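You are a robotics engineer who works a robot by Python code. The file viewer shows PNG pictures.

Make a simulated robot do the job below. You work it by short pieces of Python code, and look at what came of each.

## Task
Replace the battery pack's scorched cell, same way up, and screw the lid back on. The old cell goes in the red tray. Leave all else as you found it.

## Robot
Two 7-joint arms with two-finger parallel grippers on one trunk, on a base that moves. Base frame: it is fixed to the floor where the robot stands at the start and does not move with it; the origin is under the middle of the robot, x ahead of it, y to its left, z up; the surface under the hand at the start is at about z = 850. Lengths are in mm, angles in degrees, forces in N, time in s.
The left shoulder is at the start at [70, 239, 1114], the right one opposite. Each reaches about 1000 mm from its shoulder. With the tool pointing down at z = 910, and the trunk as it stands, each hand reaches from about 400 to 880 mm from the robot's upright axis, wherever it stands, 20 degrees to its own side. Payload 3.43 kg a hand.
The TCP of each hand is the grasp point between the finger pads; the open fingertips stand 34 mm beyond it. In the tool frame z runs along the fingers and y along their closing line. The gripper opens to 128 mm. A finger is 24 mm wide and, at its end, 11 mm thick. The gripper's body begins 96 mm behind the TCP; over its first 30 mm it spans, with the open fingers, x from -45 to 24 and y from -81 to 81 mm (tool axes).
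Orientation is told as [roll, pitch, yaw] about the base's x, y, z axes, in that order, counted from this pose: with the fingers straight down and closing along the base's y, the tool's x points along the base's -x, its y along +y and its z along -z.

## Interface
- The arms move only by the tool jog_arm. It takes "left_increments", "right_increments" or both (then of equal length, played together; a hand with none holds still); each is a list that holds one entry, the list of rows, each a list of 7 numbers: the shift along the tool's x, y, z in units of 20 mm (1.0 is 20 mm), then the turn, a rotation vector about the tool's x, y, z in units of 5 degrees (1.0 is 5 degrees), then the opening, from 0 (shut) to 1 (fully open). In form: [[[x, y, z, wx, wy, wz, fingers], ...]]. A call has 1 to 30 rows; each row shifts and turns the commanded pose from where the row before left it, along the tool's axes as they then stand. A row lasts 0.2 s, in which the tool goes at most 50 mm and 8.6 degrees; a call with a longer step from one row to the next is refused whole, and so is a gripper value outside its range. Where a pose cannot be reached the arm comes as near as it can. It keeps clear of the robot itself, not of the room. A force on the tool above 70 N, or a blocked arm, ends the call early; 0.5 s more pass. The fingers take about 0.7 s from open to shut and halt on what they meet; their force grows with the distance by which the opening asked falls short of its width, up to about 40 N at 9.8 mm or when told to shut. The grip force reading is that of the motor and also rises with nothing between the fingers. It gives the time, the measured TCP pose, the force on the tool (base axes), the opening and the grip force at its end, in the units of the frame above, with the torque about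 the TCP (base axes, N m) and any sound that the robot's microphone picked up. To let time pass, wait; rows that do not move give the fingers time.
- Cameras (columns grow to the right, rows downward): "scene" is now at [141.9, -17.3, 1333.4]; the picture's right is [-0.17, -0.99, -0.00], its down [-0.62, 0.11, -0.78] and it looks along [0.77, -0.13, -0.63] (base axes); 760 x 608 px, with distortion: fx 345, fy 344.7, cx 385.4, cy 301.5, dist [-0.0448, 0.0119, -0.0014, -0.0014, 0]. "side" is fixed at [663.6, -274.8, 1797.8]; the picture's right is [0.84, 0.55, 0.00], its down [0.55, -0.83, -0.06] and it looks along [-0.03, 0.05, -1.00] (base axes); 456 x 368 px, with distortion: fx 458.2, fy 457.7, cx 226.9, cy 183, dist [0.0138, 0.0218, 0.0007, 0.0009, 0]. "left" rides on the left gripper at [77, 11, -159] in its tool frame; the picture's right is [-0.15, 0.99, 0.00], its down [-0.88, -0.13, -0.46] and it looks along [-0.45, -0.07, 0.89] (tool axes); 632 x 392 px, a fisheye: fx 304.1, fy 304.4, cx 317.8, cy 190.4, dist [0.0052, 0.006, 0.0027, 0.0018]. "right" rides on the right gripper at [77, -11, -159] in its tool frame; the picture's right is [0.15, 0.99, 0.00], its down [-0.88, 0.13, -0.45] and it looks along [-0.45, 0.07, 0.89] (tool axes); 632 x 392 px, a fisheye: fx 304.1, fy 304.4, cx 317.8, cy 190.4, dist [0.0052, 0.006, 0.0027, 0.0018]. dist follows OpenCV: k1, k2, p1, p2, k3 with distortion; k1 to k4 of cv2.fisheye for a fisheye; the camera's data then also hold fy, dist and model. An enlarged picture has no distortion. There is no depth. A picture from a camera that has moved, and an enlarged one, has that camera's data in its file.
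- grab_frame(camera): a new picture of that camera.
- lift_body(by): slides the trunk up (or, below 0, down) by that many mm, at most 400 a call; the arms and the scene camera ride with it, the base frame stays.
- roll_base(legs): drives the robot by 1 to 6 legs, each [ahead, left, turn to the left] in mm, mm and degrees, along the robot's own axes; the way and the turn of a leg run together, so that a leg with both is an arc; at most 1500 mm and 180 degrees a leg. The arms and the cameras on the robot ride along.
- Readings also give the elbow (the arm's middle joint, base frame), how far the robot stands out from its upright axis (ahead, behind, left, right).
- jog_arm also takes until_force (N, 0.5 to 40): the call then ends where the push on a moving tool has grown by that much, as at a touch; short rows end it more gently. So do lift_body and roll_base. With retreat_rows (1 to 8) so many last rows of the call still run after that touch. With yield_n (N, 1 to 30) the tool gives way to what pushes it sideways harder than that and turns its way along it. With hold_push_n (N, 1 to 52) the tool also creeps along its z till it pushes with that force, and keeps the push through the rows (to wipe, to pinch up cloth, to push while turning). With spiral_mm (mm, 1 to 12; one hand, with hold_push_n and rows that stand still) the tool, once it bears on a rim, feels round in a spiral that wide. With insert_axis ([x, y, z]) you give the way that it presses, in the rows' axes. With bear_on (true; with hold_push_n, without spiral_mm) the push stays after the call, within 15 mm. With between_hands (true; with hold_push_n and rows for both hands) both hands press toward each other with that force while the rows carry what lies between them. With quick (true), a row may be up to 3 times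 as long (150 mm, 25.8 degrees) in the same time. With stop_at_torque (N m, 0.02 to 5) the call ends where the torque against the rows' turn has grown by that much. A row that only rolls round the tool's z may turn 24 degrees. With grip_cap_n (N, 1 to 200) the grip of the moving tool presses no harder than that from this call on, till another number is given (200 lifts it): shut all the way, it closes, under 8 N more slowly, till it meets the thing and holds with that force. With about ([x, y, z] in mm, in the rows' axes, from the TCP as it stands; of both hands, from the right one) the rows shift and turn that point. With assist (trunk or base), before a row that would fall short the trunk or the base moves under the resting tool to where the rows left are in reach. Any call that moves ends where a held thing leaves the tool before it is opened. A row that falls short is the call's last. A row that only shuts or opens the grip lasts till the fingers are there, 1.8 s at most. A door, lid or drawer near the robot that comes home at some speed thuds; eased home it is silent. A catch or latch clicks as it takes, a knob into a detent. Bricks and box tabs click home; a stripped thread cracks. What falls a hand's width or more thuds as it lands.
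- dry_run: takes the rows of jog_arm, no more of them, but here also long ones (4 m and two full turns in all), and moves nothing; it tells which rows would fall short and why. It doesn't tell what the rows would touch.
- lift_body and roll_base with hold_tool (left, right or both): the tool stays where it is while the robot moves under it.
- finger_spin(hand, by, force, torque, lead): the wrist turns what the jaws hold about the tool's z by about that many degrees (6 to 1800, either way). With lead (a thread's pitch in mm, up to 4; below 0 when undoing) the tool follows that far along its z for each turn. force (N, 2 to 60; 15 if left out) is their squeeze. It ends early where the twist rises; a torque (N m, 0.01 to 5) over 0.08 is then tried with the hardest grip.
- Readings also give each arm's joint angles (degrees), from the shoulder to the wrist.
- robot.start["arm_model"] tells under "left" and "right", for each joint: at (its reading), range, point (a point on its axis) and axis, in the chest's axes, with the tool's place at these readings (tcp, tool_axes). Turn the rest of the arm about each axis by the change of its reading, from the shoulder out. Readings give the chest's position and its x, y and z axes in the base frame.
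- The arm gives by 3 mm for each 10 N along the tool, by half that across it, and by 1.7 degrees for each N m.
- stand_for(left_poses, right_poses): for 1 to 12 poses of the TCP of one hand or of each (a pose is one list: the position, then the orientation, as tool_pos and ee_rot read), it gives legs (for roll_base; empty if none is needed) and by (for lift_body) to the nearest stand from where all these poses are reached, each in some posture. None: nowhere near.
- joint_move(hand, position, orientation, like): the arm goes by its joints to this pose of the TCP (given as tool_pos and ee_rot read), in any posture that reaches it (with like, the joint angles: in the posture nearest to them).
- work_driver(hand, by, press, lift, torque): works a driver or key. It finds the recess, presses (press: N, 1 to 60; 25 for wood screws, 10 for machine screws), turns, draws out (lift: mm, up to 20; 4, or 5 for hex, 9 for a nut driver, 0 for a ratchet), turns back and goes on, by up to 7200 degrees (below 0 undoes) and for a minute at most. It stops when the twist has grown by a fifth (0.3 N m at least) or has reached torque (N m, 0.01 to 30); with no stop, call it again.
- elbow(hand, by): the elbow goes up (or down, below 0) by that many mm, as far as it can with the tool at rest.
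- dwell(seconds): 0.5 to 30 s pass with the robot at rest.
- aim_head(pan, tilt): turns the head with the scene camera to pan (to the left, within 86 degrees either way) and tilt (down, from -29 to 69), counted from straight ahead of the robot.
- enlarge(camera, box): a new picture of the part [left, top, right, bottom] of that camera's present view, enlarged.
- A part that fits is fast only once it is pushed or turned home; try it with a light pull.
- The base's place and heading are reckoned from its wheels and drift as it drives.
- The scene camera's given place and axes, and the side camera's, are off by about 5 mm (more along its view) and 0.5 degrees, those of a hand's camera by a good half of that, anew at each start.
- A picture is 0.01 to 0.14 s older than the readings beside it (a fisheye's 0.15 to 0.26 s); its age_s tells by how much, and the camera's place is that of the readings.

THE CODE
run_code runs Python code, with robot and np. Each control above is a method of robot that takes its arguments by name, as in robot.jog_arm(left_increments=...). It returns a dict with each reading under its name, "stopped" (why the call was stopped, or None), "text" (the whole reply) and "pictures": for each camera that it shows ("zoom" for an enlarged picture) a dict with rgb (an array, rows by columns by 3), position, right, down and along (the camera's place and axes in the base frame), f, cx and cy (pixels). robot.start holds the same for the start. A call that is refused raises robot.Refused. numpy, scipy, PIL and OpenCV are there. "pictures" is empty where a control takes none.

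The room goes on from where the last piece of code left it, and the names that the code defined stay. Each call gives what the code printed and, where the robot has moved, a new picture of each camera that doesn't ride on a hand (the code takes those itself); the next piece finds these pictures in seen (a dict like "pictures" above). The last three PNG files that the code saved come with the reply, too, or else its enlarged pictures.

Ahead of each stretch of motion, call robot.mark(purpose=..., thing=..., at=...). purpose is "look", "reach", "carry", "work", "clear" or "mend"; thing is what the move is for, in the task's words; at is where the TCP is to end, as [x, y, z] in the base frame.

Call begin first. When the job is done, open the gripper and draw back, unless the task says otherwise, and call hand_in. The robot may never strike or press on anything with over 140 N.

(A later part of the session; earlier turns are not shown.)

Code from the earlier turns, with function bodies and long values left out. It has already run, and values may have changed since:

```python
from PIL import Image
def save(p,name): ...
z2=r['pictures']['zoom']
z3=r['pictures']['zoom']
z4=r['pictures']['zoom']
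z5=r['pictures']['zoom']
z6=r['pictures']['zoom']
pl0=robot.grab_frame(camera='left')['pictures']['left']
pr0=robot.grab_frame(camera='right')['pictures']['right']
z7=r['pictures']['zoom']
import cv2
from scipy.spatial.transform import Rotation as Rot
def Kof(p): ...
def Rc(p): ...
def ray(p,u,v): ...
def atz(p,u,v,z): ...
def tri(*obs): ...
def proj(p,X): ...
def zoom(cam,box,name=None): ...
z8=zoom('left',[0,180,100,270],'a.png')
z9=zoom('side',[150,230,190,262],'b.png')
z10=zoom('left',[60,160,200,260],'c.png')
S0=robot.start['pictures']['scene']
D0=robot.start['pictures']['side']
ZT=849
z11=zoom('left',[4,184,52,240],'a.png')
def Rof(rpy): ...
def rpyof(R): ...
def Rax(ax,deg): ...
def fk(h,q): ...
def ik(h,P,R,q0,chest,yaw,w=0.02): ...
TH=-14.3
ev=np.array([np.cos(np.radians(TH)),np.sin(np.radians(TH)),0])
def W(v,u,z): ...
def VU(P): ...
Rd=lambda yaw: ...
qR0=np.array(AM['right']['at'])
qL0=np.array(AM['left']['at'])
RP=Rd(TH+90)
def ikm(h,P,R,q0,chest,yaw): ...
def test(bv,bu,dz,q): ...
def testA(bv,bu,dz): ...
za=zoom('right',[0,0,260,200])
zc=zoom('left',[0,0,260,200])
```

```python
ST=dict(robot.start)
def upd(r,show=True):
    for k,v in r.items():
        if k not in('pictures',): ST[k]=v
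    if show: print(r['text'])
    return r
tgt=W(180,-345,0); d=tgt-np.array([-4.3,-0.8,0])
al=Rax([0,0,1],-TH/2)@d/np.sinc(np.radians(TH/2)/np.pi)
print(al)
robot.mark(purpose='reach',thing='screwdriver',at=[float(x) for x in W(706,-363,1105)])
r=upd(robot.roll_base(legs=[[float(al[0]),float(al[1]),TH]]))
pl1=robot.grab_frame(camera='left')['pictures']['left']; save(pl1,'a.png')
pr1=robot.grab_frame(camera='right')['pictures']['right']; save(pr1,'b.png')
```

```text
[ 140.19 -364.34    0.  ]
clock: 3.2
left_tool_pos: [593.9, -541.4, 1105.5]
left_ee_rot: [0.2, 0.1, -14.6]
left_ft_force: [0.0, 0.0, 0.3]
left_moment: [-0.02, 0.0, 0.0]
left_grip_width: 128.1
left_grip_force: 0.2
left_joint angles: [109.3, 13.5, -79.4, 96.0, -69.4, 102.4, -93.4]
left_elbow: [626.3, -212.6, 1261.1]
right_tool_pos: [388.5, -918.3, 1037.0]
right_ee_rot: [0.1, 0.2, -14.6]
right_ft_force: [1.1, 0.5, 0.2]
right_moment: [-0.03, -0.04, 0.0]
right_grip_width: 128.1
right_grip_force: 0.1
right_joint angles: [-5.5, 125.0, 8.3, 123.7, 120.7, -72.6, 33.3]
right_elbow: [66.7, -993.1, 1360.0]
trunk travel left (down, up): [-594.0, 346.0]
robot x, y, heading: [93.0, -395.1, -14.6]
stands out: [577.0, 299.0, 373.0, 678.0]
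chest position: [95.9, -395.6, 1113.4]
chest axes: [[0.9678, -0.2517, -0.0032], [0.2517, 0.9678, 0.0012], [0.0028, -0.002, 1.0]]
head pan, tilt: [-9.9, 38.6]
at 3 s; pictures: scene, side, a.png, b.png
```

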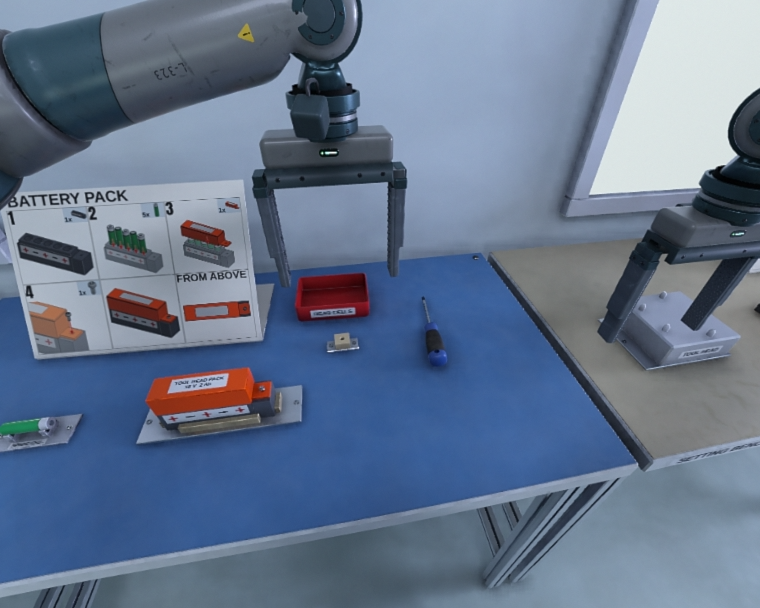

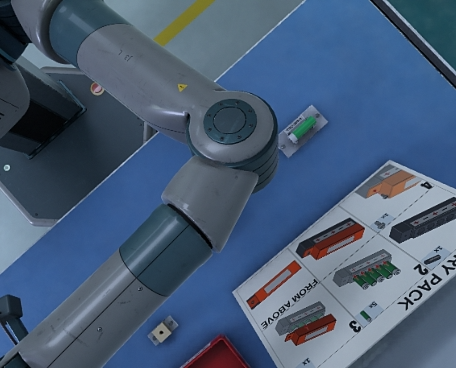

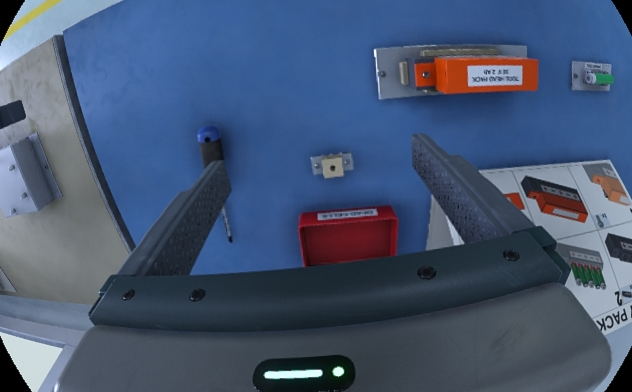

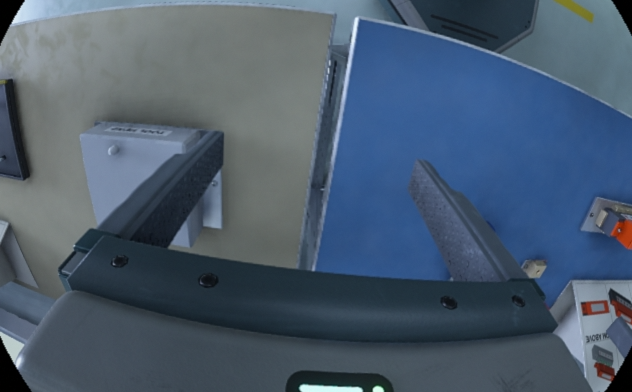

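```python
S1=seen['scene']
a1=zoom('scene',[390,288,475,375],'a.png')
a2=zoom('left',[160,118,280,250],'b.png')
a3=zoom('scene',[0,175,275,365],'c.png')
def cam_in_tool(p,h):
    R=Rof(ST[h+'_ee_rot']);P=np.array(ST[h+'_tool_pos'])
    return R.T@(p['position']-P),(R.T@Rc(p)).T.round(4)
with np.printoptions(precision=4):
    print(cam_in_tool(pl1,'left')); print(cam_in_tool(pr1,'right'))
    for h,p in (('left',pl0),('right',pr0)):
        R=Rof(robot.start[h+'_ee_rot']);P=np.array(robot.start[h+'_tool_pos']); print(R.T@(p['position']-P),(R.T@Rc(p)).T)
```

```text
(array([  77.0573,    9.2837, -159.1343]), array([[-0.1456,  0.9894,  0.0006],
       [-0.8806, -0.1293, -0.4561],
       [-0.4513, -0.067 ,  0.8899]]))
(array([  77.8951,   -9.849 , -157.2465]), array([[ 0.146 ,  0.9893, -0.0006],
       [-0.8802,  0.1296, -0.4565],
       [-0.4516,  0.0671,  0.8897]]))
[  76.2025   11.3335 -159.2332] [[-0.1476  0.989  -0.0011]
 [-0.8814 -0.132  -0.4535]
 [-0.4486 -0.0659  0.8913]]
[  76.1     -10.4526 -156.8374] [[ 0.1462  0.9893  0.0025]
 [-0.8813  0.1314 -0.454 ]
 [-0.4495  0.0642  0.8909]]
at 3 s; pictures: a.png, b.png, c.png
```

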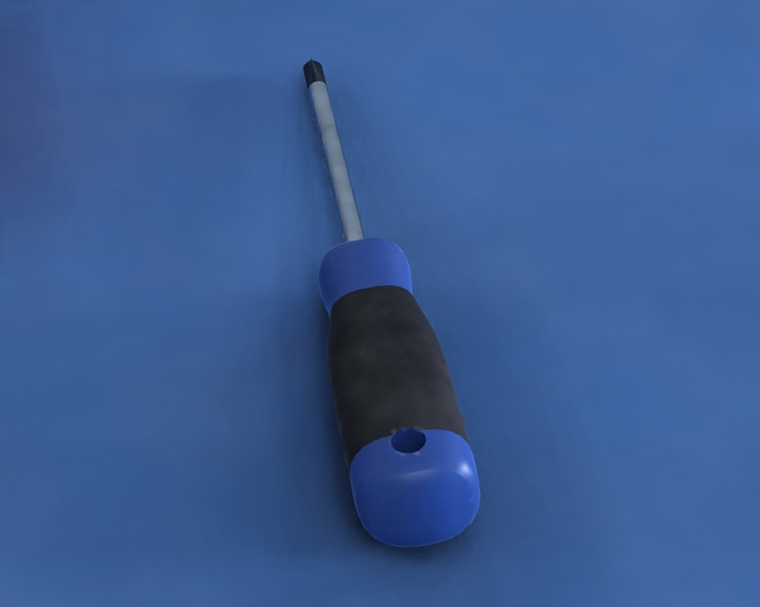

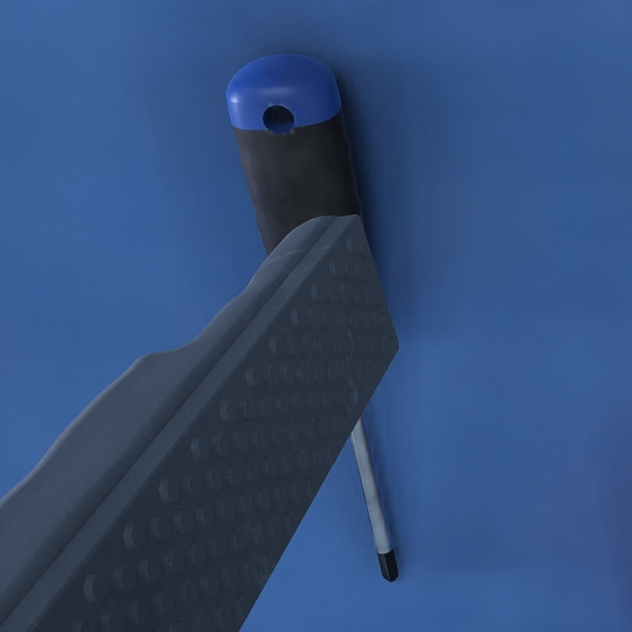

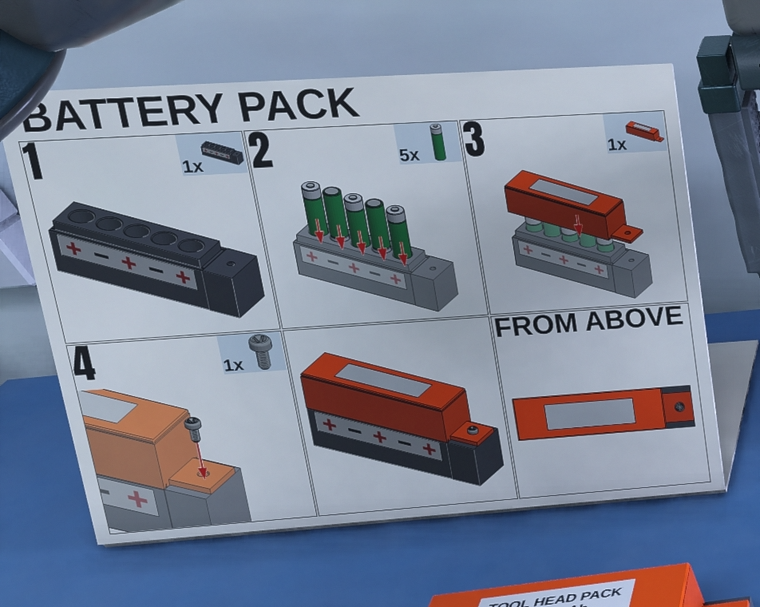

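```python
a4=zoom('scene',[225,325,365,435],'a.png')
a5=zoom('left',[368,35,460,110],'b.png')
a6=zoom('left',[300,135,365,195],'c.png')
a7=zoom('right',[575,190,632,250]); a8=zoom('right',[510,250,560,290]); a9=zoom('left',[430,20,625,125]); a10=zoom('scene',[0,355,200,470])
```

```text
at 3 s; pictures: a.png, b.png, c.png
```

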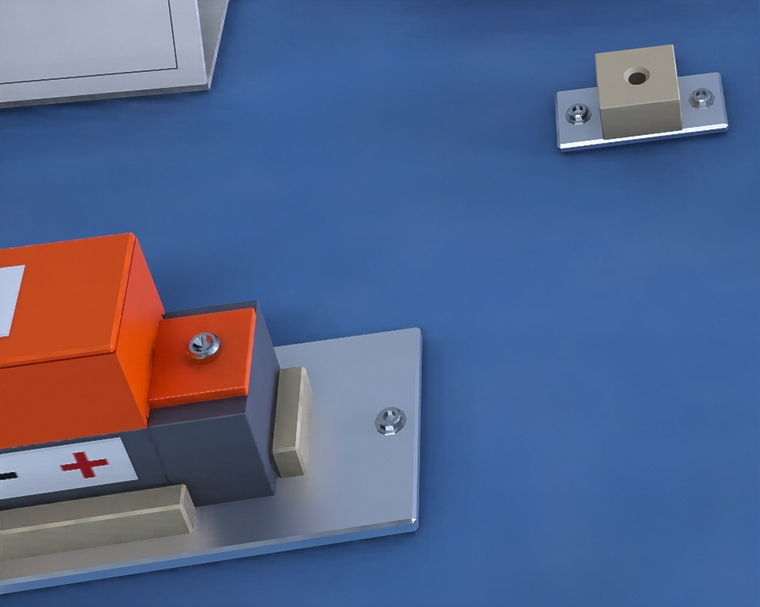

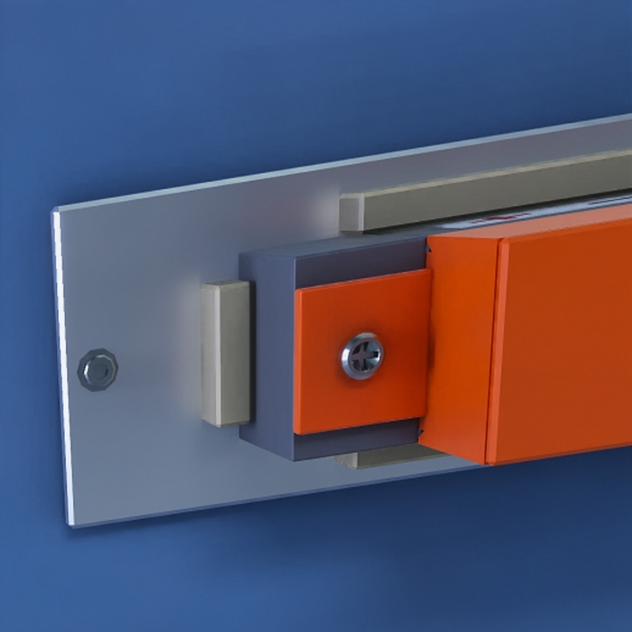

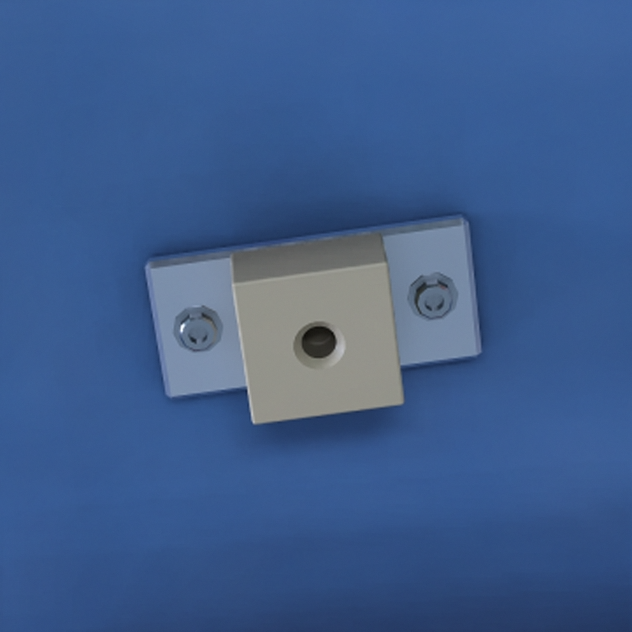

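```python
def T(*o):
    X,e=tri(*o); return VU(X).round(1),e
print('hole',T((a1,408,440),(a2,279,119)),'tip',T((a1,311,59),(a2,392,582)))
print('screw',T((a4,204,344),(a5,364,356)),'bolt',T((a4,391,415),(a5,99,371)),'rest',T((a4,636,76),(a6,319.5,344.5)))
print('plate c',T((a4,416,519),(a5,58,210)),T((a4,420,329),(a5,72,523)))
print('lid c',T((a4,112,350),(a5,502,238)),T((a4,131,234),(a5,491,463)))
print('tab c',T((a4,246,389),(a5,299,290)),T((a4,254,309),(a5,298,433)))
for z in (863,866):
    print(z,[VU(atz(a1,*p,z)).round(1) for p in [(355,238),(319,275),(410,266),(330,316),(413,296),(329,365),(442,350),(351,490),(478,480),(418,520)]])
    print([VU(atz(a2,*p,z)).round(1) for p in [(226,100),(338,88),(282,62),(357,425)]])
```

```text
hole (array([ 726.9, -537.5,  880.3]), [2.4, 2.4]) tip (array([ 921.1, -566.2,  851.1]), [2.0, 2.0])
screw (array([ 679.6, -245.4,  906.1]), [2.4, 2.4]) bolt (array([ 679.8, -289.7,  860.7]), [2.6, 2.6]) rest (array([ 800.3, -373.7,  870.2]), [2.4, 2.4])
plate c (array([ 645.4, -296.7,  857. ]), [2.8, 2.8]) (array([ 713.4, -297.2,  857.1]), [2.8, 2.8])
lid c (array([ 659.6, -230.2,  933.2]), [2.0, 2.0]) (array([ 698.9, -230.3,  934.1]), [2.1, 2.1])
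tab c (array([ 665.8, -257. ,  901.1]), [2.4, 2.4]) (array([ 693.3, -257.1,  901.8]), [2.4, 2.4])
863 [array([ 823.1, -554.2,  863. ]), array([ 809.6, -539.7,  863. ]), array([ 808.7, -566.6,  863. ]), array([ 792.7, -538.4,  863. ]), array([ 796.5, -563.8,  863. ]), array([ 774.1, -532.9,  863. ]), array([ 774.2, -565.3,  863. ]), array([ 728.9, -526.5,  863. ]), array([ 726.4, -560.2,  863. ]), array([ 716. , -540.7,  863. ])]
[array([ 722.2, -556.9,  863. ]), array([ 723.8, -520.9,  863. ]), array([ 713.3, -535.6,  863. ]), array([ 843. , -551.1,  863. ])]
866 [array([ 819.9, -553.1,  866. ]), array([ 806.6, -538.7,  866. ]), array([ 805.6, -565.3,  866. ]), array([ 789.8, -537.3,  866. ]), array([ 793.5, -562.6,  866. ]), array([ 771.2, -531.9,  866. ]), array([ 771.3, -564.1,  866. ]), array([ 726.4, -525.5,  866. ]), array([ 723.9, -559. ,  866. ]), array([ 713.5, -539.6,  866. ])]
[array([ 721.6, -555.5,  866. ]), array([ 723.2, -519.8,  866. ]), array([ 712.7, -534.4,  866. ]), array([ 841.5, -549.8,  866. ])]
at 3 s; pictures: none, as the robot has not moved
```

```python
save(a7,'a.png'); save(a8,'b.png'); save(a9,'c.png')
```

```text
at 3 s; pictures: a.png, b.png, c.png
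```

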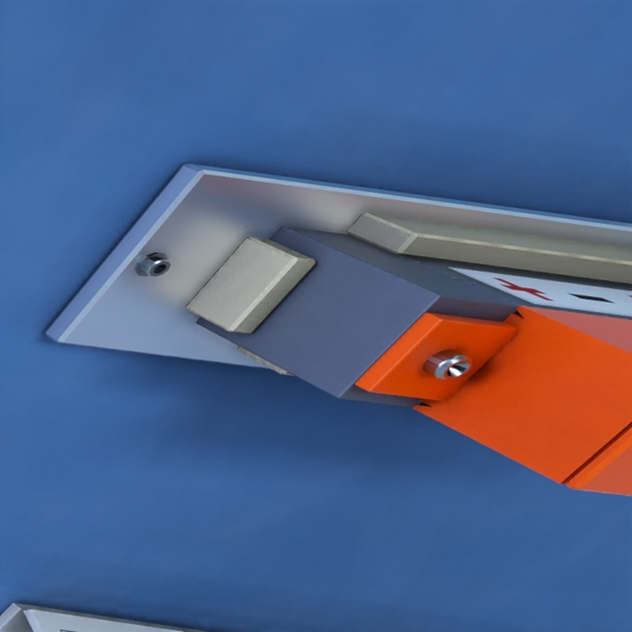

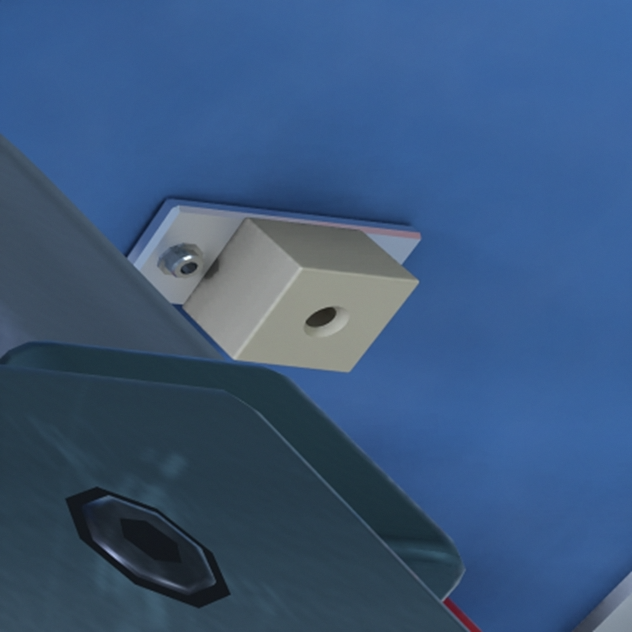

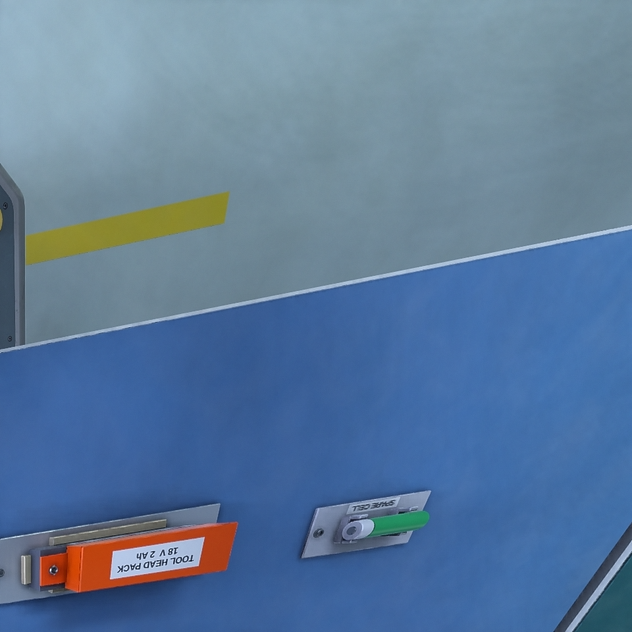

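```python
from PIL import ImageDraw
def ov(p,pts,name,lines=()):
    im=Image.fromarray(np.asarray(p['rgb']).astype(np.uint8)); d=ImageDraw.Draw(im)
    if len(pts):
        for u,v in proj(p,pts):
            d.line([u-6,v,u-2,v],fill=(255,255,0)); d.line([u+2,v,u+6,v],fill=(255,255,0)); d.line([u,v-6,u,v-2],fill=(255,255,0)); d.line([u,v+2,u,v+6],fill=(255,255,0))
    for L in lines:
        d.line([tuple(x) for x in proj(p,L)],fill=(0,255,255))
    im.save(name)
def pose(h): return np.array(ST[h+'_tool_pos'],float),Rof(ST[h+'_ee_rot'])
P,R=pose('left')
tips=[P+R@np.array([x,y,34]) for x in(-12,12) for y in (-64,64)]
f1=zoom('left',[185,145,255,215]); ov(f1,tips,'a.png')
f2=zoom('left',[390,120,460,190]); ov(f2,tips,'b.png')
f3=zoom('scene',[255,215,420,300]); ov(f3,tips,'c.png')
print(proj(f1,tips),proj(f2,tips),proj(f3,tips),f1['f'],f2['f'],f3['f'])
```

```text
[[ 470.73  401.2 ]
 [1876.85  213.91]
 [ 396.84  159.38]
 [1876.84  -48.67]] [[-1197.74   610.53]
 [  187.63   426.  ]
 [-1270.54   372.28]
 [  187.62   167.3 ]] [[587.96 357.08]
 [151.66 397.79]
 [601.65 402.23]
 [147.53 446.42]] 2357.6 2322.8 1580.1
at 3 s; pictures: a.png, b.png, c.png
```

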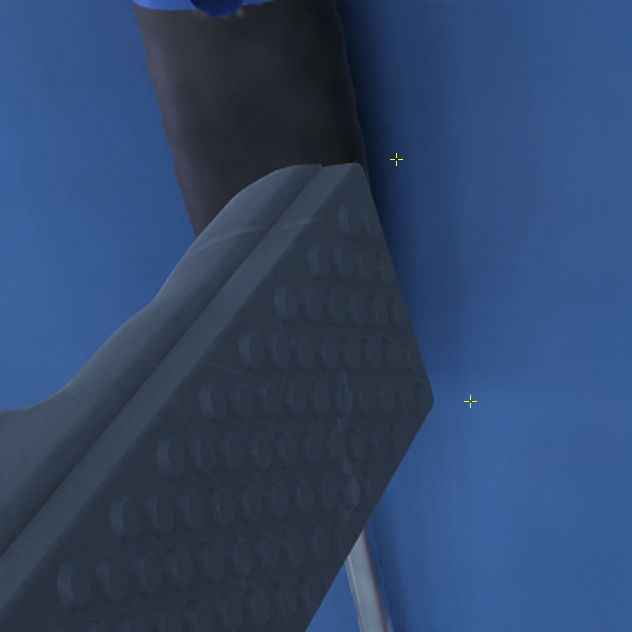

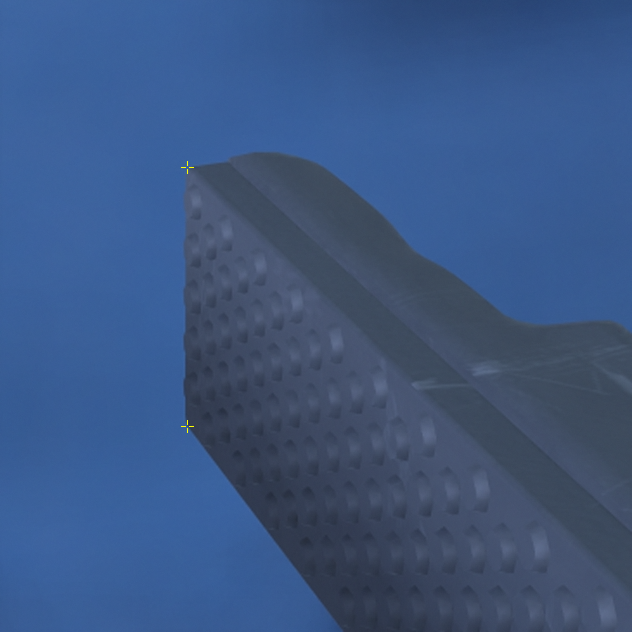

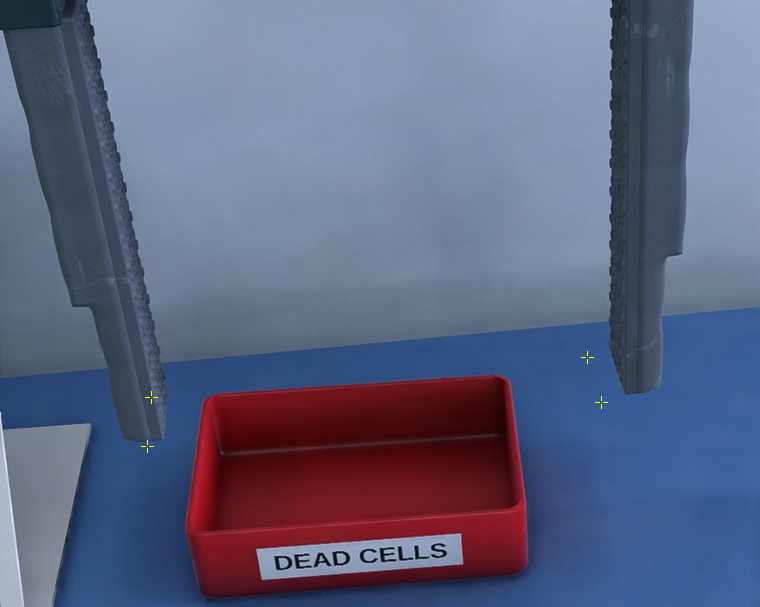

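```python
def rel(a,b): return Rc(a).T@(b['position']-a['position']), Rot.from_matrix(Rc(a).T@Rc(b))
for a,b,c,d_ in [(S0,pl0,S1,pl1),(S0,pr0,S1,pr1),(pl0,pr0,pl1,pr1)]:
    t0,r0=rel(a,b); t1,r1=rel(c,d_); print(t1-t0,np.degrees((r0.inv()*r1).as_rotvec()))
print(seen['side']['position'],D0['position'])
P,R=pose('right')
tips=[P+R@np.array([x,y,34]) for x in(-12,12) for y in (-64,64)]
g1=zoom('right',[180,118,250,188]); ov(g1,tips,'a.png')
g2=zoom('right',[385,145,455,215]); ov(g2,tips,'b.png')
g3=zoom('scene',[590,285,720,355]); ov(g3,tips,'c.png')
print(proj(g1,tips),proj(g2,tips),proj(g3,tips))
```

```text
[ 0.86 -1.46  0.41] [0.06 0.07 0.05]
[-0.53  0.26  0.  ] [0.05 0.1  0.09]
[ 1.31 -1.26 -0.15] [0.02 0.01 0.04]
[ 663.6 -274.8 1797.8] [ 663.6 -274.8 1797.8]
[[ 406.89  458.25]
 [1811.87  645.25]
 [ 406.99  196.7 ]
 [1886.29  404.56]] [[-1284.15   230.71]
 [  130.2    418.95]
 [-1284.04   -32.59]
 [  205.11   176.65]] [[482.41 301.97]
 [ 43.49 359.34]
 [561.54 364.36]
 [107.84 426.39]]
at 3 s; pictures: a.png, b.png, c.png
```

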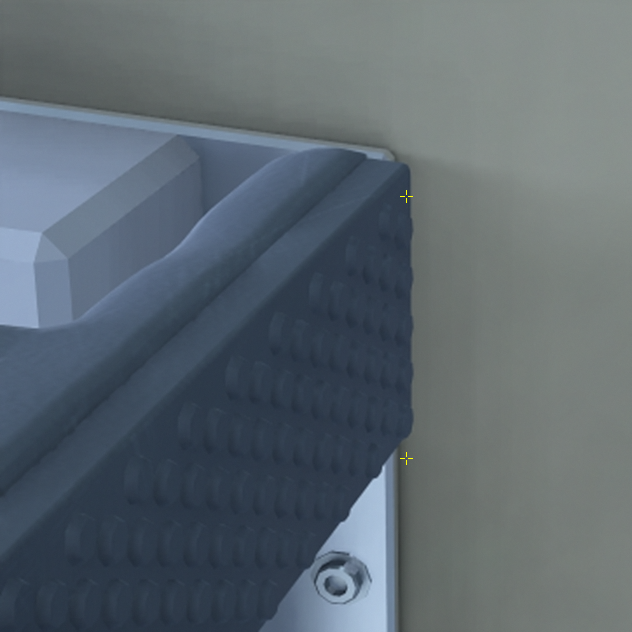

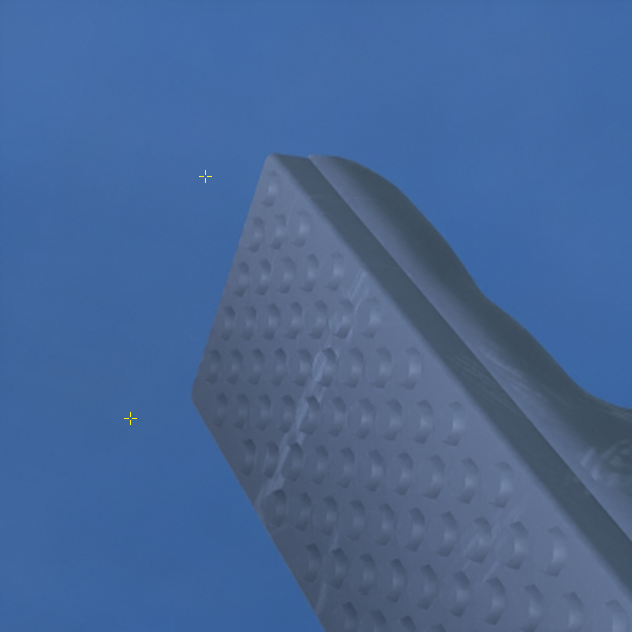

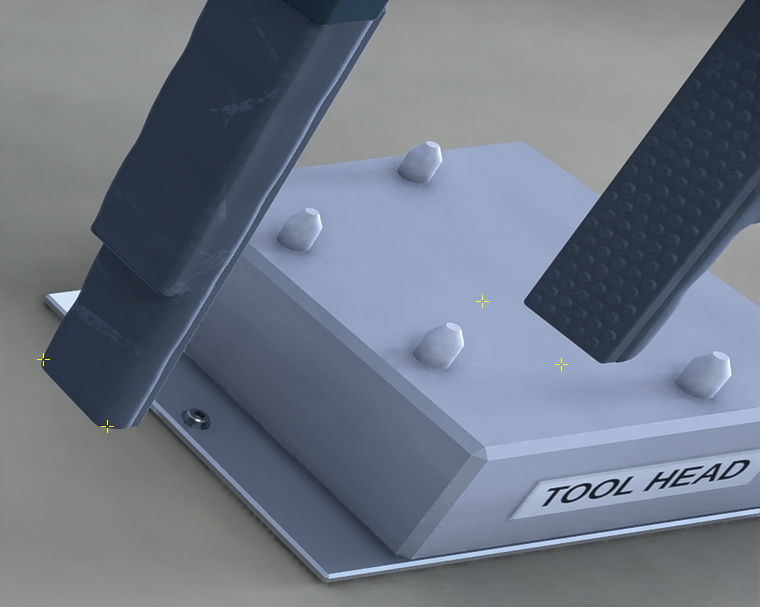

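```python
SH=[]; OBS=[]
def mkshot(st,cams): 
    SH.append(dict(left=(np.array(st['left_tool_pos'],float),Rof(st['left_ee_rot'])),right=(np.array(st['right_tool_pos'],float),Rof(st['right_ee_rot'])),cams=cams)); return len(SH)-1
mkshot(robot.start,dict(left=pl0,right=pr0,scene=S0,side=D0))
def snap(): return mkshot(ST,{c:robot.grab_frame(camera=c)['pictures'][c] for c in('left','right','scene','side')})
snap()
def ob(k,cam,p,sig=1.5,**pts):
    for n,(u,v) in pts.items():
        OBS[:]=[o for o in OBS if not(o[0]==k and o[1]==cam and o[2]==n)]
        o,d=ray(p,u,v); OBS.append((k,cam,n,Rc(SH[k]['cams'][cam]).T@d,np.hypot(sig/p['f'],0.0003)))
ob(0,'scene',z2,screw=(486,314),bL=(73,367),bR=(554,392),pNL=(59,419),pNR=(593,449),lNL=(166,277),lFL=(160,222),lNR=(480,292),lFR=(460,237),rest=(656,230))
ob(0,'side',z3,bL=(356,71),pNL=(329,25),pNR=(56,271),lNL=(296,74),lFL=(340,122),lNR=(131,226),lFR=(175,274))
ob(0,'side',z9,screw=(194,169),bR=(44,320))
ob(0,'side',z7,rest=(338,260),dhole=(71,353)); ob(0,'scene',z4,dhole=(370,358))
ob(0,'scene',z5,sbL=(165,295),sbR=(568,317),nub=(500,264)); ob(0,'side',z6,sbL=(315,107),sbR=(133,274),nub=(170,240))
ob(0,'left',z8,rest=(515,327),dhole=(166,217)); ob(0,'left',z11,sig=3,dtip=(480,612)); ob(0,'left',z10,lNR=(207,279),lFR=(231,353),pNR=(184,168))
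ob(1,'scene',a1,dhole=(408,440),dtip=(311,59)); ob(1,'left',a2,dhole=(279,119),dtip=(392,582))
ob(1,'scene',a4,screw=(204,344),bR=(391,415),rest=(636,76),pNR=(416,519),pFR=(420,329),lNR=(112,350),lFR=(131,234),tN=(246,389),tF=(254,309))
ob(1,'left',a5,screw=(364,356),bR=(99,371),pNR=(58,210),pFR=(72,523),lNR=(502,238),lFR=(491,463),tN=(299,290),tF=(298,433))
ob(1,'left',a6,rest=(319.5,344.5)); ob(1,'left',a9,sbR=(319,533),nub=(352,531),lNL=(238,522),lFL=(229,571),pNL=(220,504))
ob(1,'right',a7,screw=(456,368),bR=(159,268),pNR=(201,173),pFR=(58,342),lFR=(568,486),tN=(440,317),tF=(370,391)); ob(1,'right',a8,rest=(326,321))
# finger tip corners: name  F<hand><x sign><y sign>
ob(1,'left',f1,sig=2,Flpm=(361,162),Flmm=(434,404)); ob(1,'left',f2,sig=2,Flpp=(187,167),Flmp=(187,425))
ob(1,'scene',f3,sig=2,Flpm=(626,393),Flmm=(611,347),Flpp=(163,438))
ob(1,'right',g1,sig=2,Frpm=(410,163),Frmm=(411,432)); ob(1,'right',g2,sig=2,Frpp=(270,152),Frmp=(191,397))
ob(1,'scene',g3,sig=2,Frmm=(523,301),Frpm=(604,363),Frpp=(138,427))
def orth(R): return Rot.from_matrix(R).as_matrix()
def nomR(r,d_,a): return orth(np.array([r,d_,a]).T)
NOM={'left':(np.array([77,11,-159.]),nomR([-.1466,.9892,0],[-.881,-.1306,-.4548],[-.45,-.0665,.8906])),
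     'right':(np.array([77,-11,-159.]),nomR([.1461,.9893,0],[-.8808,.1305,-.4552],[-.4505,.0657,.8903]))}
TOOLPT={}   # name -> hand, for points that ride with a hand
PRI={}      # name -> (xyz in vu frame, sigmas)
SOL={}
def rv(v): return cv2.Rodrigues(np.radians(np.asarray(v,float)))[0]
def lg(R): return np.degrees(0.5*np.array([R[2,1]-R[1,2],R[0,2]-R[2,0],R[1,0]-R[0,1]]))
def toolpose(V,k,h):
    P,R=SH[k][h]; x=V.get(('t',k,h))
    return (P,R) if x is None else (P+x[:3],rv(x[3:])@R)
def campose(V,k,c):
    if c in NOM:
        P,R=toolpose(V,k,c); x=V[('m',c)]; return P+R@(NOM[c][0]+x[:3]),R@NOM[c][1]@rv(x[3:])
    p=SH[k]['cams'][c]; x=V[('m',c)]+(V.get(('s',k),0) if c=='scene' else 0)
    R=Rc(p); return p['position']+R@x[:3],R@rv(x[3:])
def ptw(V,k,c,n):
    if n[0]=='F':
        P,R=toolpose(V,k,{'l':'left','r':'right'}[n[1]]); f=V['fin']; s={'p':1,'m':-1}
        X=P+R@np.array([s[n[2]]*(12+f[0]),s[n[3]]*(65+f[1]),34+f[2]]); old=(c=='side' and k>0)
    elif n in TOOLPT:
        P,R=toolpose(V,k,TOOLPT[n]); X=P+R@V[('p',n)]; old=(c=='side')
    else: X=V[('p',n)]; old=(k==0 or c=='side')
    if old: o=V['odo']; X=rv([0,0,o[2]])@(X-[600,-400,0])+[600+o[0],-400+o[1],0]
    return X
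def BA(verbose=True):
    V={('m',c):np.zeros(6) for c in('left','right','scene','side')}; V.update({('b',c):np.zeros(6) for c in NOM}); V['odo']=np.zeros(3); V['fin']=np.zeros(3)
    fs=[]
    def pri(key,s): fs.append(([key],lambda V,key=key,s=np.array(s,float):V[key]/s))
    for c in NOM: pri(('m',c),[2]*3+[.3]*3); pri(('b',c),[2]*3+[.3]*3)
    for c in('scene','side'): pri(('m',c),[4,4,7,.4,.4,.4])
    pri('odo',[15,15,1]); pri('fin',[.3,1,.5])
    def needt(k,h):
        key=('t',k,h)
        if key not in V:
            V[key]=np.zeros(6); pri(key,[.6]*3+[.12]*3)
            def f(V,k=k,h=h):
                P,R=toolpose(V,k,h); b=V[('b',h)]; p=SH[k]['cams'][h]
                return np.r_[(P+R@(NOM[h][0]+b[:3])-p['position'])/.6,lg((R@NOM[h][1]@rv(b[3:])).T@Rc(p))/.07]
            fs.append(([key,('b',h)],f))
        return key
    tags={}
    for k,c,n,d,s in OBS:
        keys=[('m',c),'odo']
        if c in NOM: keys.append(needt(k,c))
        if c=='scene':
            if('s',k) not in V: V[('s',k)]=np.zeros(6); pri(('s',k),[.5]*3+[.06]*3)
            keys.append(('s',k))
        if n[0]=='F': keys+=['fin',needt(k,{'l':'left','r':'right'}[n[1]])]
        else:
            if('p',n) not in V:
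                p=SH[k]['cams'][c]; dd=Rc(p)@d
                V[('p',n)]=np.array([0,0,60.]) if n in TOOLPT else p['position']+dd*(880-p['position'][2])/dd[2]
                x0=V[('p',n)].copy(); fs.append(([('p',n)],lambda V,n=n,x0=x0:(V[('p',n)]-x0)/1000))
                if n in PRI: fs.append(([('p',n)],lambda V,n=n:((V[('p',n)] if n in TOOLPT else VU(V[('p',n)]))-PRI[n][0])/PRI[n][1]))
            keys.append(('p',n))
            if n in TOOLPT: keys.append(needt(k,TOOLPT[n]))
        def f(V,k=k,c=c,n=n,d=d,s=s):
            P,R=campose(V,k,c); e=R.T@(ptw(V,k,c,n)-P); return (e/np.linalg.norm(e)-d/np.linalg.norm(d))/s
        tags[len(fs)]=(k,c,n); fs.append((list(dict.fromkeys(keys)),f))
    for h in NOM: needt(len(SH)-1,h)
    for key in V:
        if key in SOL: V[key]=SOL[key].copy()
    idx={};n=0
    for key in V: idx[key]=n; n+=len(V[key])
    for it in range(12):
        Hh=np.zeros((n,n)); g=np.zeros(n); cost=0; bad=[]
        for i,(keys,f) in enumerate(fs):
            r0=f(V); J=[];cols=[]
            for key in keys:
                for j in range(len(V[key])):
                    V[key][j]+=1e-4; J.append((f(V)-r0)/1e-4); V[key][j]-=1e-4; cols.append(idx[key]+j)
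            J=np.array(J).T; nr=np.linalg.norm(r0); w=1 if (nr<3 or i not in tags or it<2) else 3/nr
            Hh[np.ix_(cols,cols)]+=w*J.T@J; g[cols]+=w*J.T@r0; cost+=nr**2
            if nr>3.2: bad.append((tags.get(i,keys),round(nr,1)))
        dx=-np.linalg.solve(Hh,g)
        for key in V: V[key]=V[key]+dx[idx[key]:idx[key]+len(V[key])]
        if abs(dx).max()<0.01: break
    SOL.clear(); SOL.update(V); C=np.linalg.inv(Hh); global SD
    SD={key:np.sqrt(np.diag(C))[idx[key]:idx[key]+len(V[key])] for key in V}
    if verbose: print('cost',round(cost,1),'n obs',len(OBS),'bad',bad)
def show(*ns):
    for n in ns: print(n,(SOL[('p',n)] if n in TOOLPT else VU(SOL[('p',n)])).round(1),SD[('p',n)].round(1))
BA()
for key in SOL:
    if key[0] in 'mb' or key in('odo','fin'): print(key,SOL[key],SD[key])
show(*[k[1] for k in SOL if k[0]=='p'])
```

```text
cost 47.7 n obs 83 bad []
('m', 'left') [-1.66 -0.57  0.75  0.22  0.07 -0.19] [0.68 0.53 0.84 0.18 0.14 0.07]
('m', 'right') [-2.76 -0.57  4.87 -0.22 -0.15  0.09] [0.74 0.59 0.84 0.2  0.15 0.07]
('m', 'scene') [-3.07  1.36  1.43  0.03 -0.27 -0.05] [1.31 1.67 1.29 0.19 0.13 0.1 ]
('m', 'side') [-1.68 -0.77  3.32  0.1  -0.12  0.18] [2.98 3.   2.5  0.19 0.2  0.2 ]
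('b', 'left') [-0.07 -0.68  0.   -0.01 -0.    0.07] [0.6  0.61 0.57 0.09 0.09 0.09]
('b', 'right') [ 0.28  1.13  1.22 -0.05  0.06  0.04] [0.8  0.82 0.76 0.12 0.12 0.11]
odo [-0.59  8.92 -0.02] [1.24 1.88 0.15]
fin [-0.11  0.09 -0.39] [0.08 0.24 0.48]
screw [ 679.7 -241.7  904.2] [0.9 0.9 1.5]
bL [680.5 -59.6 857.8] [1.6 1.5 2.2]
bR [ 679.8 -285.9  859. ] [1.  0.8 1.6]
pNL [645.9 -51.8 855.5] [1.5 1.5 2.1]
pNR [ 645.2 -293.3  856.1] [0.9 0.8 1.6]
lNL [659.8 -91.9 931.7] [1.3 1.4 1.7]
lFL [699.3 -92.3 933.2] [1.4 1.4 1.8]
lNR [ 659.7 -226.8  931.6] [0.9 0.9 1.4]
lFR [ 699.2 -226.8  932.1] [0.9 0.9 1.4]
rest [ 799.6 -369.9  870.4] [1.1 0.7 1.5]
dhole [ 726.6 -532.5  882.2] [1.  0.9 1.7]
sbL [690.1 158.3 858.6] [2.  2.  2.5]
sbR [690.3  62.3 858. ] [1.7 1.7 2.2]
nub [690.6  78.3 873. ] [1.7 1.8 2.2]
dtip [ 915.9 -558.6  856.4] [2.2 1.7 2.6]
pFR [ 713.4 -293.6  856. ] [1.1 0.9 1.7]
tN [ 665.6 -253.6  899.9] [1.  0.9 1.6]
tF [ 693.3 -253.6  900.4] [1.  0.9 1.6]
at 3 s; pictures: none, as the robot has not moved
```

```python
from scipy.interpolate import CubicSpline, PchipInterpolator
from scipy.spatial.transform import Slerp
def cp(k,c,p=None):
    b=SH[k]['cams'][c]; p=b if p is None else p
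    P,R=campose(SOL,k,c); M=R@Rc(b).T@Rc(p); q=dict(p); q.update(position=P,right=M[:,0],down=M[:,1],along=M[:,2]); return q
def cur(h):
    P,R=pose(h); p=robot.grab_frame(camera=h)['pictures'][h]; b=SOL[('b',h)]
    R2=orth(Rc(p))@(NOM[h][1]@rv(b[3:])).T; Rm=Slerp([0,1],Rot.from_matrix([R,R2]))(0.7).as_matrix()
    return (P+p['position']-Rm@(NOM[h][0]+b[:3]))/2,Rm
GR={'left':1.0,'right':1.0}
def plan(h,wps,vmax=40,wmax=7.5,n=None,start=None,blend=30,gspan=(0,1),g=None,ease=True):
    P0,R0_=cur(h) if start is None else start
    Ps=np.array([P0]+[w[0] for w in wps],float); Rs=Rot.from_matrix([R0_]+[w[1] for w in wps])
    seg=[max(np.linalg.norm(Ps[i+1]-Ps[i])/vmax,np.degrees((Rs[i].inv()*Rs[i+1]).magnitude())/wmax,1e-3) for i in range(len(wps))]
    s=np.r_[0,np.cumsum(seg)]; L=s[-1]; sl=Slerp(s,Rs)
    lin=lambda x:np.array([np.interp(x,s,Ps[:,j]) for j in range(3)]).T
    def pos(x):
        b=min(blend/vmax,x,L-x); return lin(np.linspace(x-b,x+b,21)).mean(0)
    if n is None: n=int(np.ceil(L+(2 if ease and L>1 else 0)))
    w=np.ones(n)
    if ease and n>2:
        i=np.arange(n); w=np.minimum(1,np.minimum(i+1,n-i)/3)
    xs=np.minimum(np.cumsum(w)/w.sum()*L,L)
    rows=[];P,R=P0,R0_; g0=GR[h]; g1=g0 if g is None else g
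    for i,x in enumerate(xs):
        Pn,Rn=pos(x),sl(x).as_matrix(); a=np.clip(((i+1)/n-gspan[0])/(gspan[1]-gspan[0]),0,1)
        rows.append([float(v) for v in np.r_[R.T@(Pn-P)/20,np.degrees(Rot.from_matrix(R.T@Rn).as_rotvec())/5,g0+(g1-g0)*a]]); P,R=Pn,Rn
    return rows
def brief(r,hs):
    print('t',r.get('clock'),'stopped',r['stopped'])
    for h in hs: print(' ',h,VU(np.array(r[h+'_tool_pos'])).round(1),r[h+'_ee_rot'],'F',VU(np.array(r[h+'_ft_force'])).round(1),'M',r[h+'_moment'],'grip',r[h+'_grip_width'],r[h+'_grip_force'],'q',r[h+'_joint angles'])
    for l in r['text'].split('\n'):
        if l.split(':')[0] not in robot.start: print('  >',l)
def jog(left=None,right=None,**kw):
    a={}
    if left: a['left_increments']=[left]
    if right: a['right_increments']=[right]
    r=upd(robot.jog_arm(**a,**kw),False)
    if left: GR['left']=left[-1][6]
    if right: GR['right']=right[-1][6]
    brief(r,[h for h,x in(('left',left),('right',right)) if x]); return r
def dry(left=None,right=None):
    a={}
    if left: a['left_increments']=[left]
    if right: a['right_increments']=[right]
    print(len(left or right),'rows:',robot.dry_run(**a)['text'])
def mark(p,t,P): robot.mark(purpose=p,thing=t,at=[round(float(x),1) for x in P])
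c1=cp(1,'scene',a1)
print([VU(atz(c1,*p)).round(1) for p in [(311,59,856.4),(355,238,862),(319,275,863),(410,266,863),(330,316,864),(413,296,864),(329,365,865),(442,350,865),(351,490,868),(478,480,868),(418,515,869)]])
RD=Rd(TH-7.6)
rows=plan('left',[(W(806,-543.5,960),RD)],g=62/128); dry(left=rows)
```

```text
[array([ 915.6, -558.4,  856.4]), array([ 823.9, -547.2,  862. ]), array([ 809.5, -532.4,  863. ]), array([ 808.6, -559.1,  863. ]), array([ 791.6, -530.8,  864. ]), array([ 795.4, -556. ,  864. ]), array([ 772.1, -525.2,  865. ]), array([ 772.3, -557.3,  865. ]), array([ 724.8, -518.1,  868. ]), array([ 722.4, -551.2,  868. ]), array([ 712.8, -532.2,  869. ])]
9 rows: every row is in reach
at 3 s; pictures: scene, side
```

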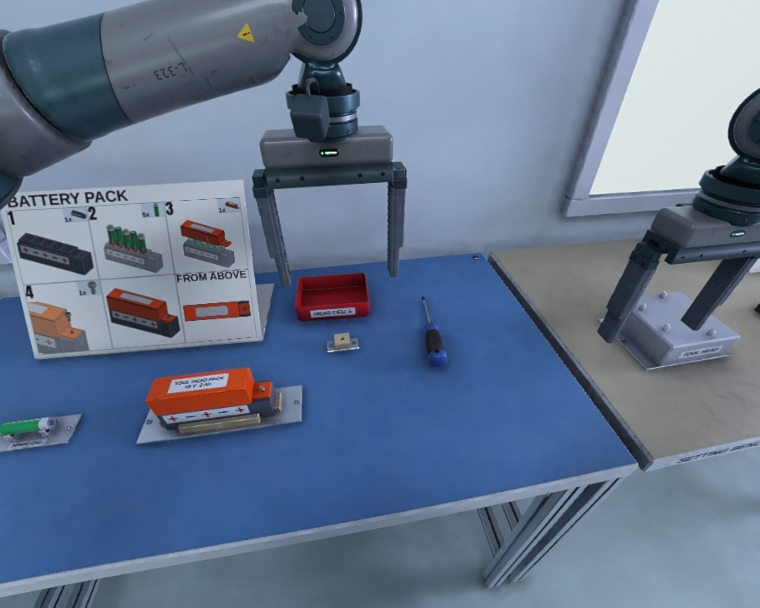

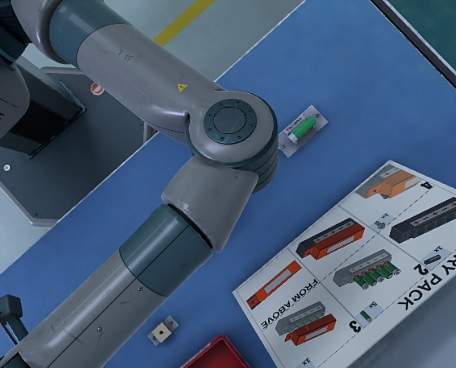

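```python
RD=Rd(TH-7.1)
mark('reach','screwdriver',W(808,-545.5,889))
jog(left=plan('left',[(W(808,-545.5,955),RD)],g=62/128))
k=snap(); print(k,VU(cur('left')[0]))
save(SH[k]['cams']['left'],'a.png')
b1=zoom('left',[250,0,390,150],'b.png'); b2=zoom('left',[270,170,380,275],'c.png')
```

```text
t 6.2 stopped None
  left [ 807.2 -544.6  957.2] [0.1, 0.1, -21.2] F [-0.4  0.5  0.5] M [-0.01, 0.01, 0.02] grip 62.3 0.2 q [98.2, -10.7, -89.4, 60.5, -82.6, 93.0, -115.2]
  > left joints allow a turn about the tool's z of: [50.0, -290.0]
2 [ 807.86 -544.55  956.07]
at 6 s; pictures: scene, side, a.png, b.png, c.png
```

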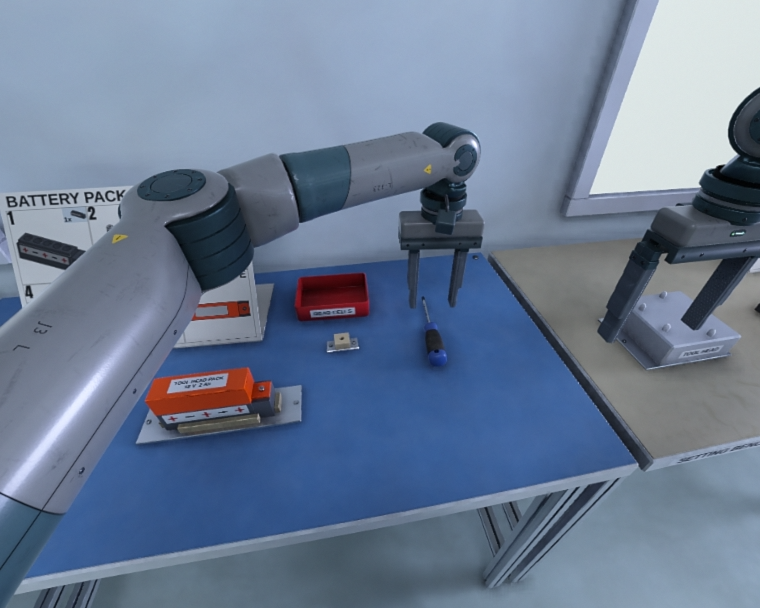

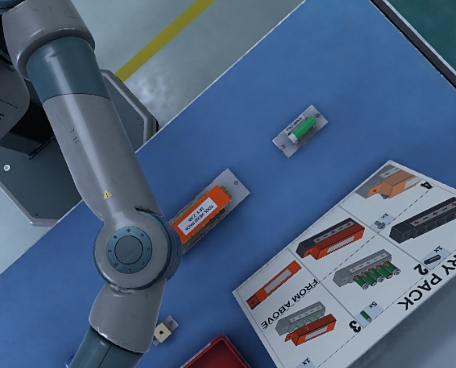

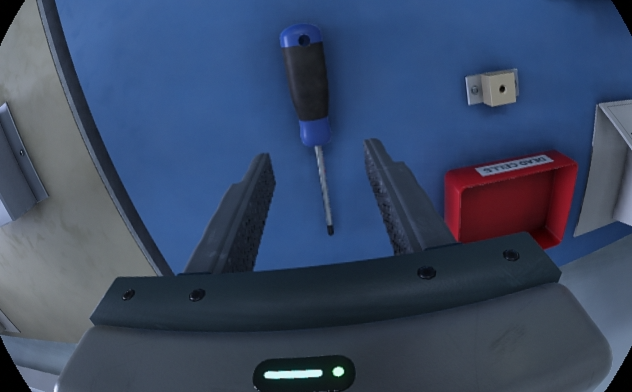

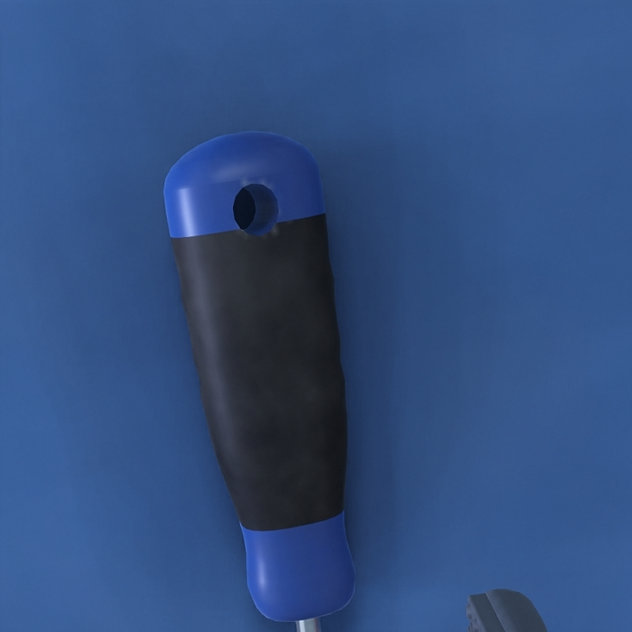

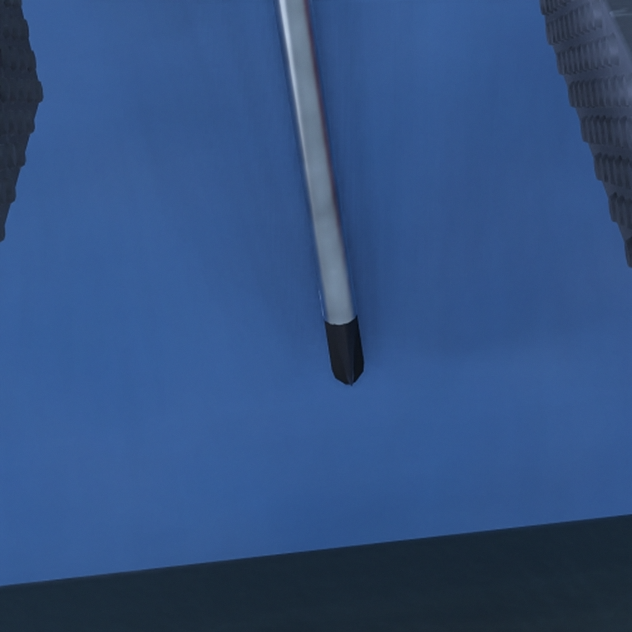

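```python
def zat(k,cam,X,half,name=None,pts=None):
    u,v=proj(cp(k,cam),X)[0]; Hh,Ww=SH[k]['cams'][cam]['rgb'].shape[:2]
    p=zoom(cam,[max(0,u-half),max(0,v-half),min(Ww,u+half),min(Hh,v+half)])
    if name: ov(cp(k,cam,p),pts if pts is not None else [],name)
    return p
PT=lambda n:SOL[('p',n)]
b3=zat(2,'left',PT('rest'),40,'a.png')
ob(2,'left',b1,dhole=(256,209)); ob(2,'left',b2,dtip=(350,385))
BA(); show('dhole','dtip','rest'); print(proj(cp(2,'left',b3),PT('rest')))
c=cp(2,'left',b1)
for a,b,z in [((164,190),(322,172),868),((171,238),(326,214),867),((203,400),(346,390),865),((240,522),(344,511),864),((247,585),(355,575),863),((295,620),(320,618),862)]:
    A,B=atz(c,*a,z),atz(c,*b,z); print(VU((A+B)/2).round(1),np.linalg.norm(A-B).round(1))
b4=zoom('right',[470,195,520,300],'b.png')
b5=zoom('left',[430,130,590,260],'c.png')
```

```text
cost 60.4 n obs 85 bad []
dhole [ 726.4 -532.8  882.4] [0.6 0.5 1.2]
dtip [ 915.6 -559.1  856.1] [1.5 0.9 2.2]
rest [ 799.3 -370.3  870.6] [0.9 0.6 1.4]
[[275.76 346.83]]
[ 720.3 -534.6  868. ] 32.6
[ 728.4 -535.9  867. ] 32.8
[ 762.3 -539.9  865. ] 32.3
[ 789.9 -543.5  864. ] 24.9
[ 805.7 -545.6  863. ] 26.7
[ 816.1 -546.7  862. ] 6.3
at 6 s; pictures: a.png, b.png, c.png
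```

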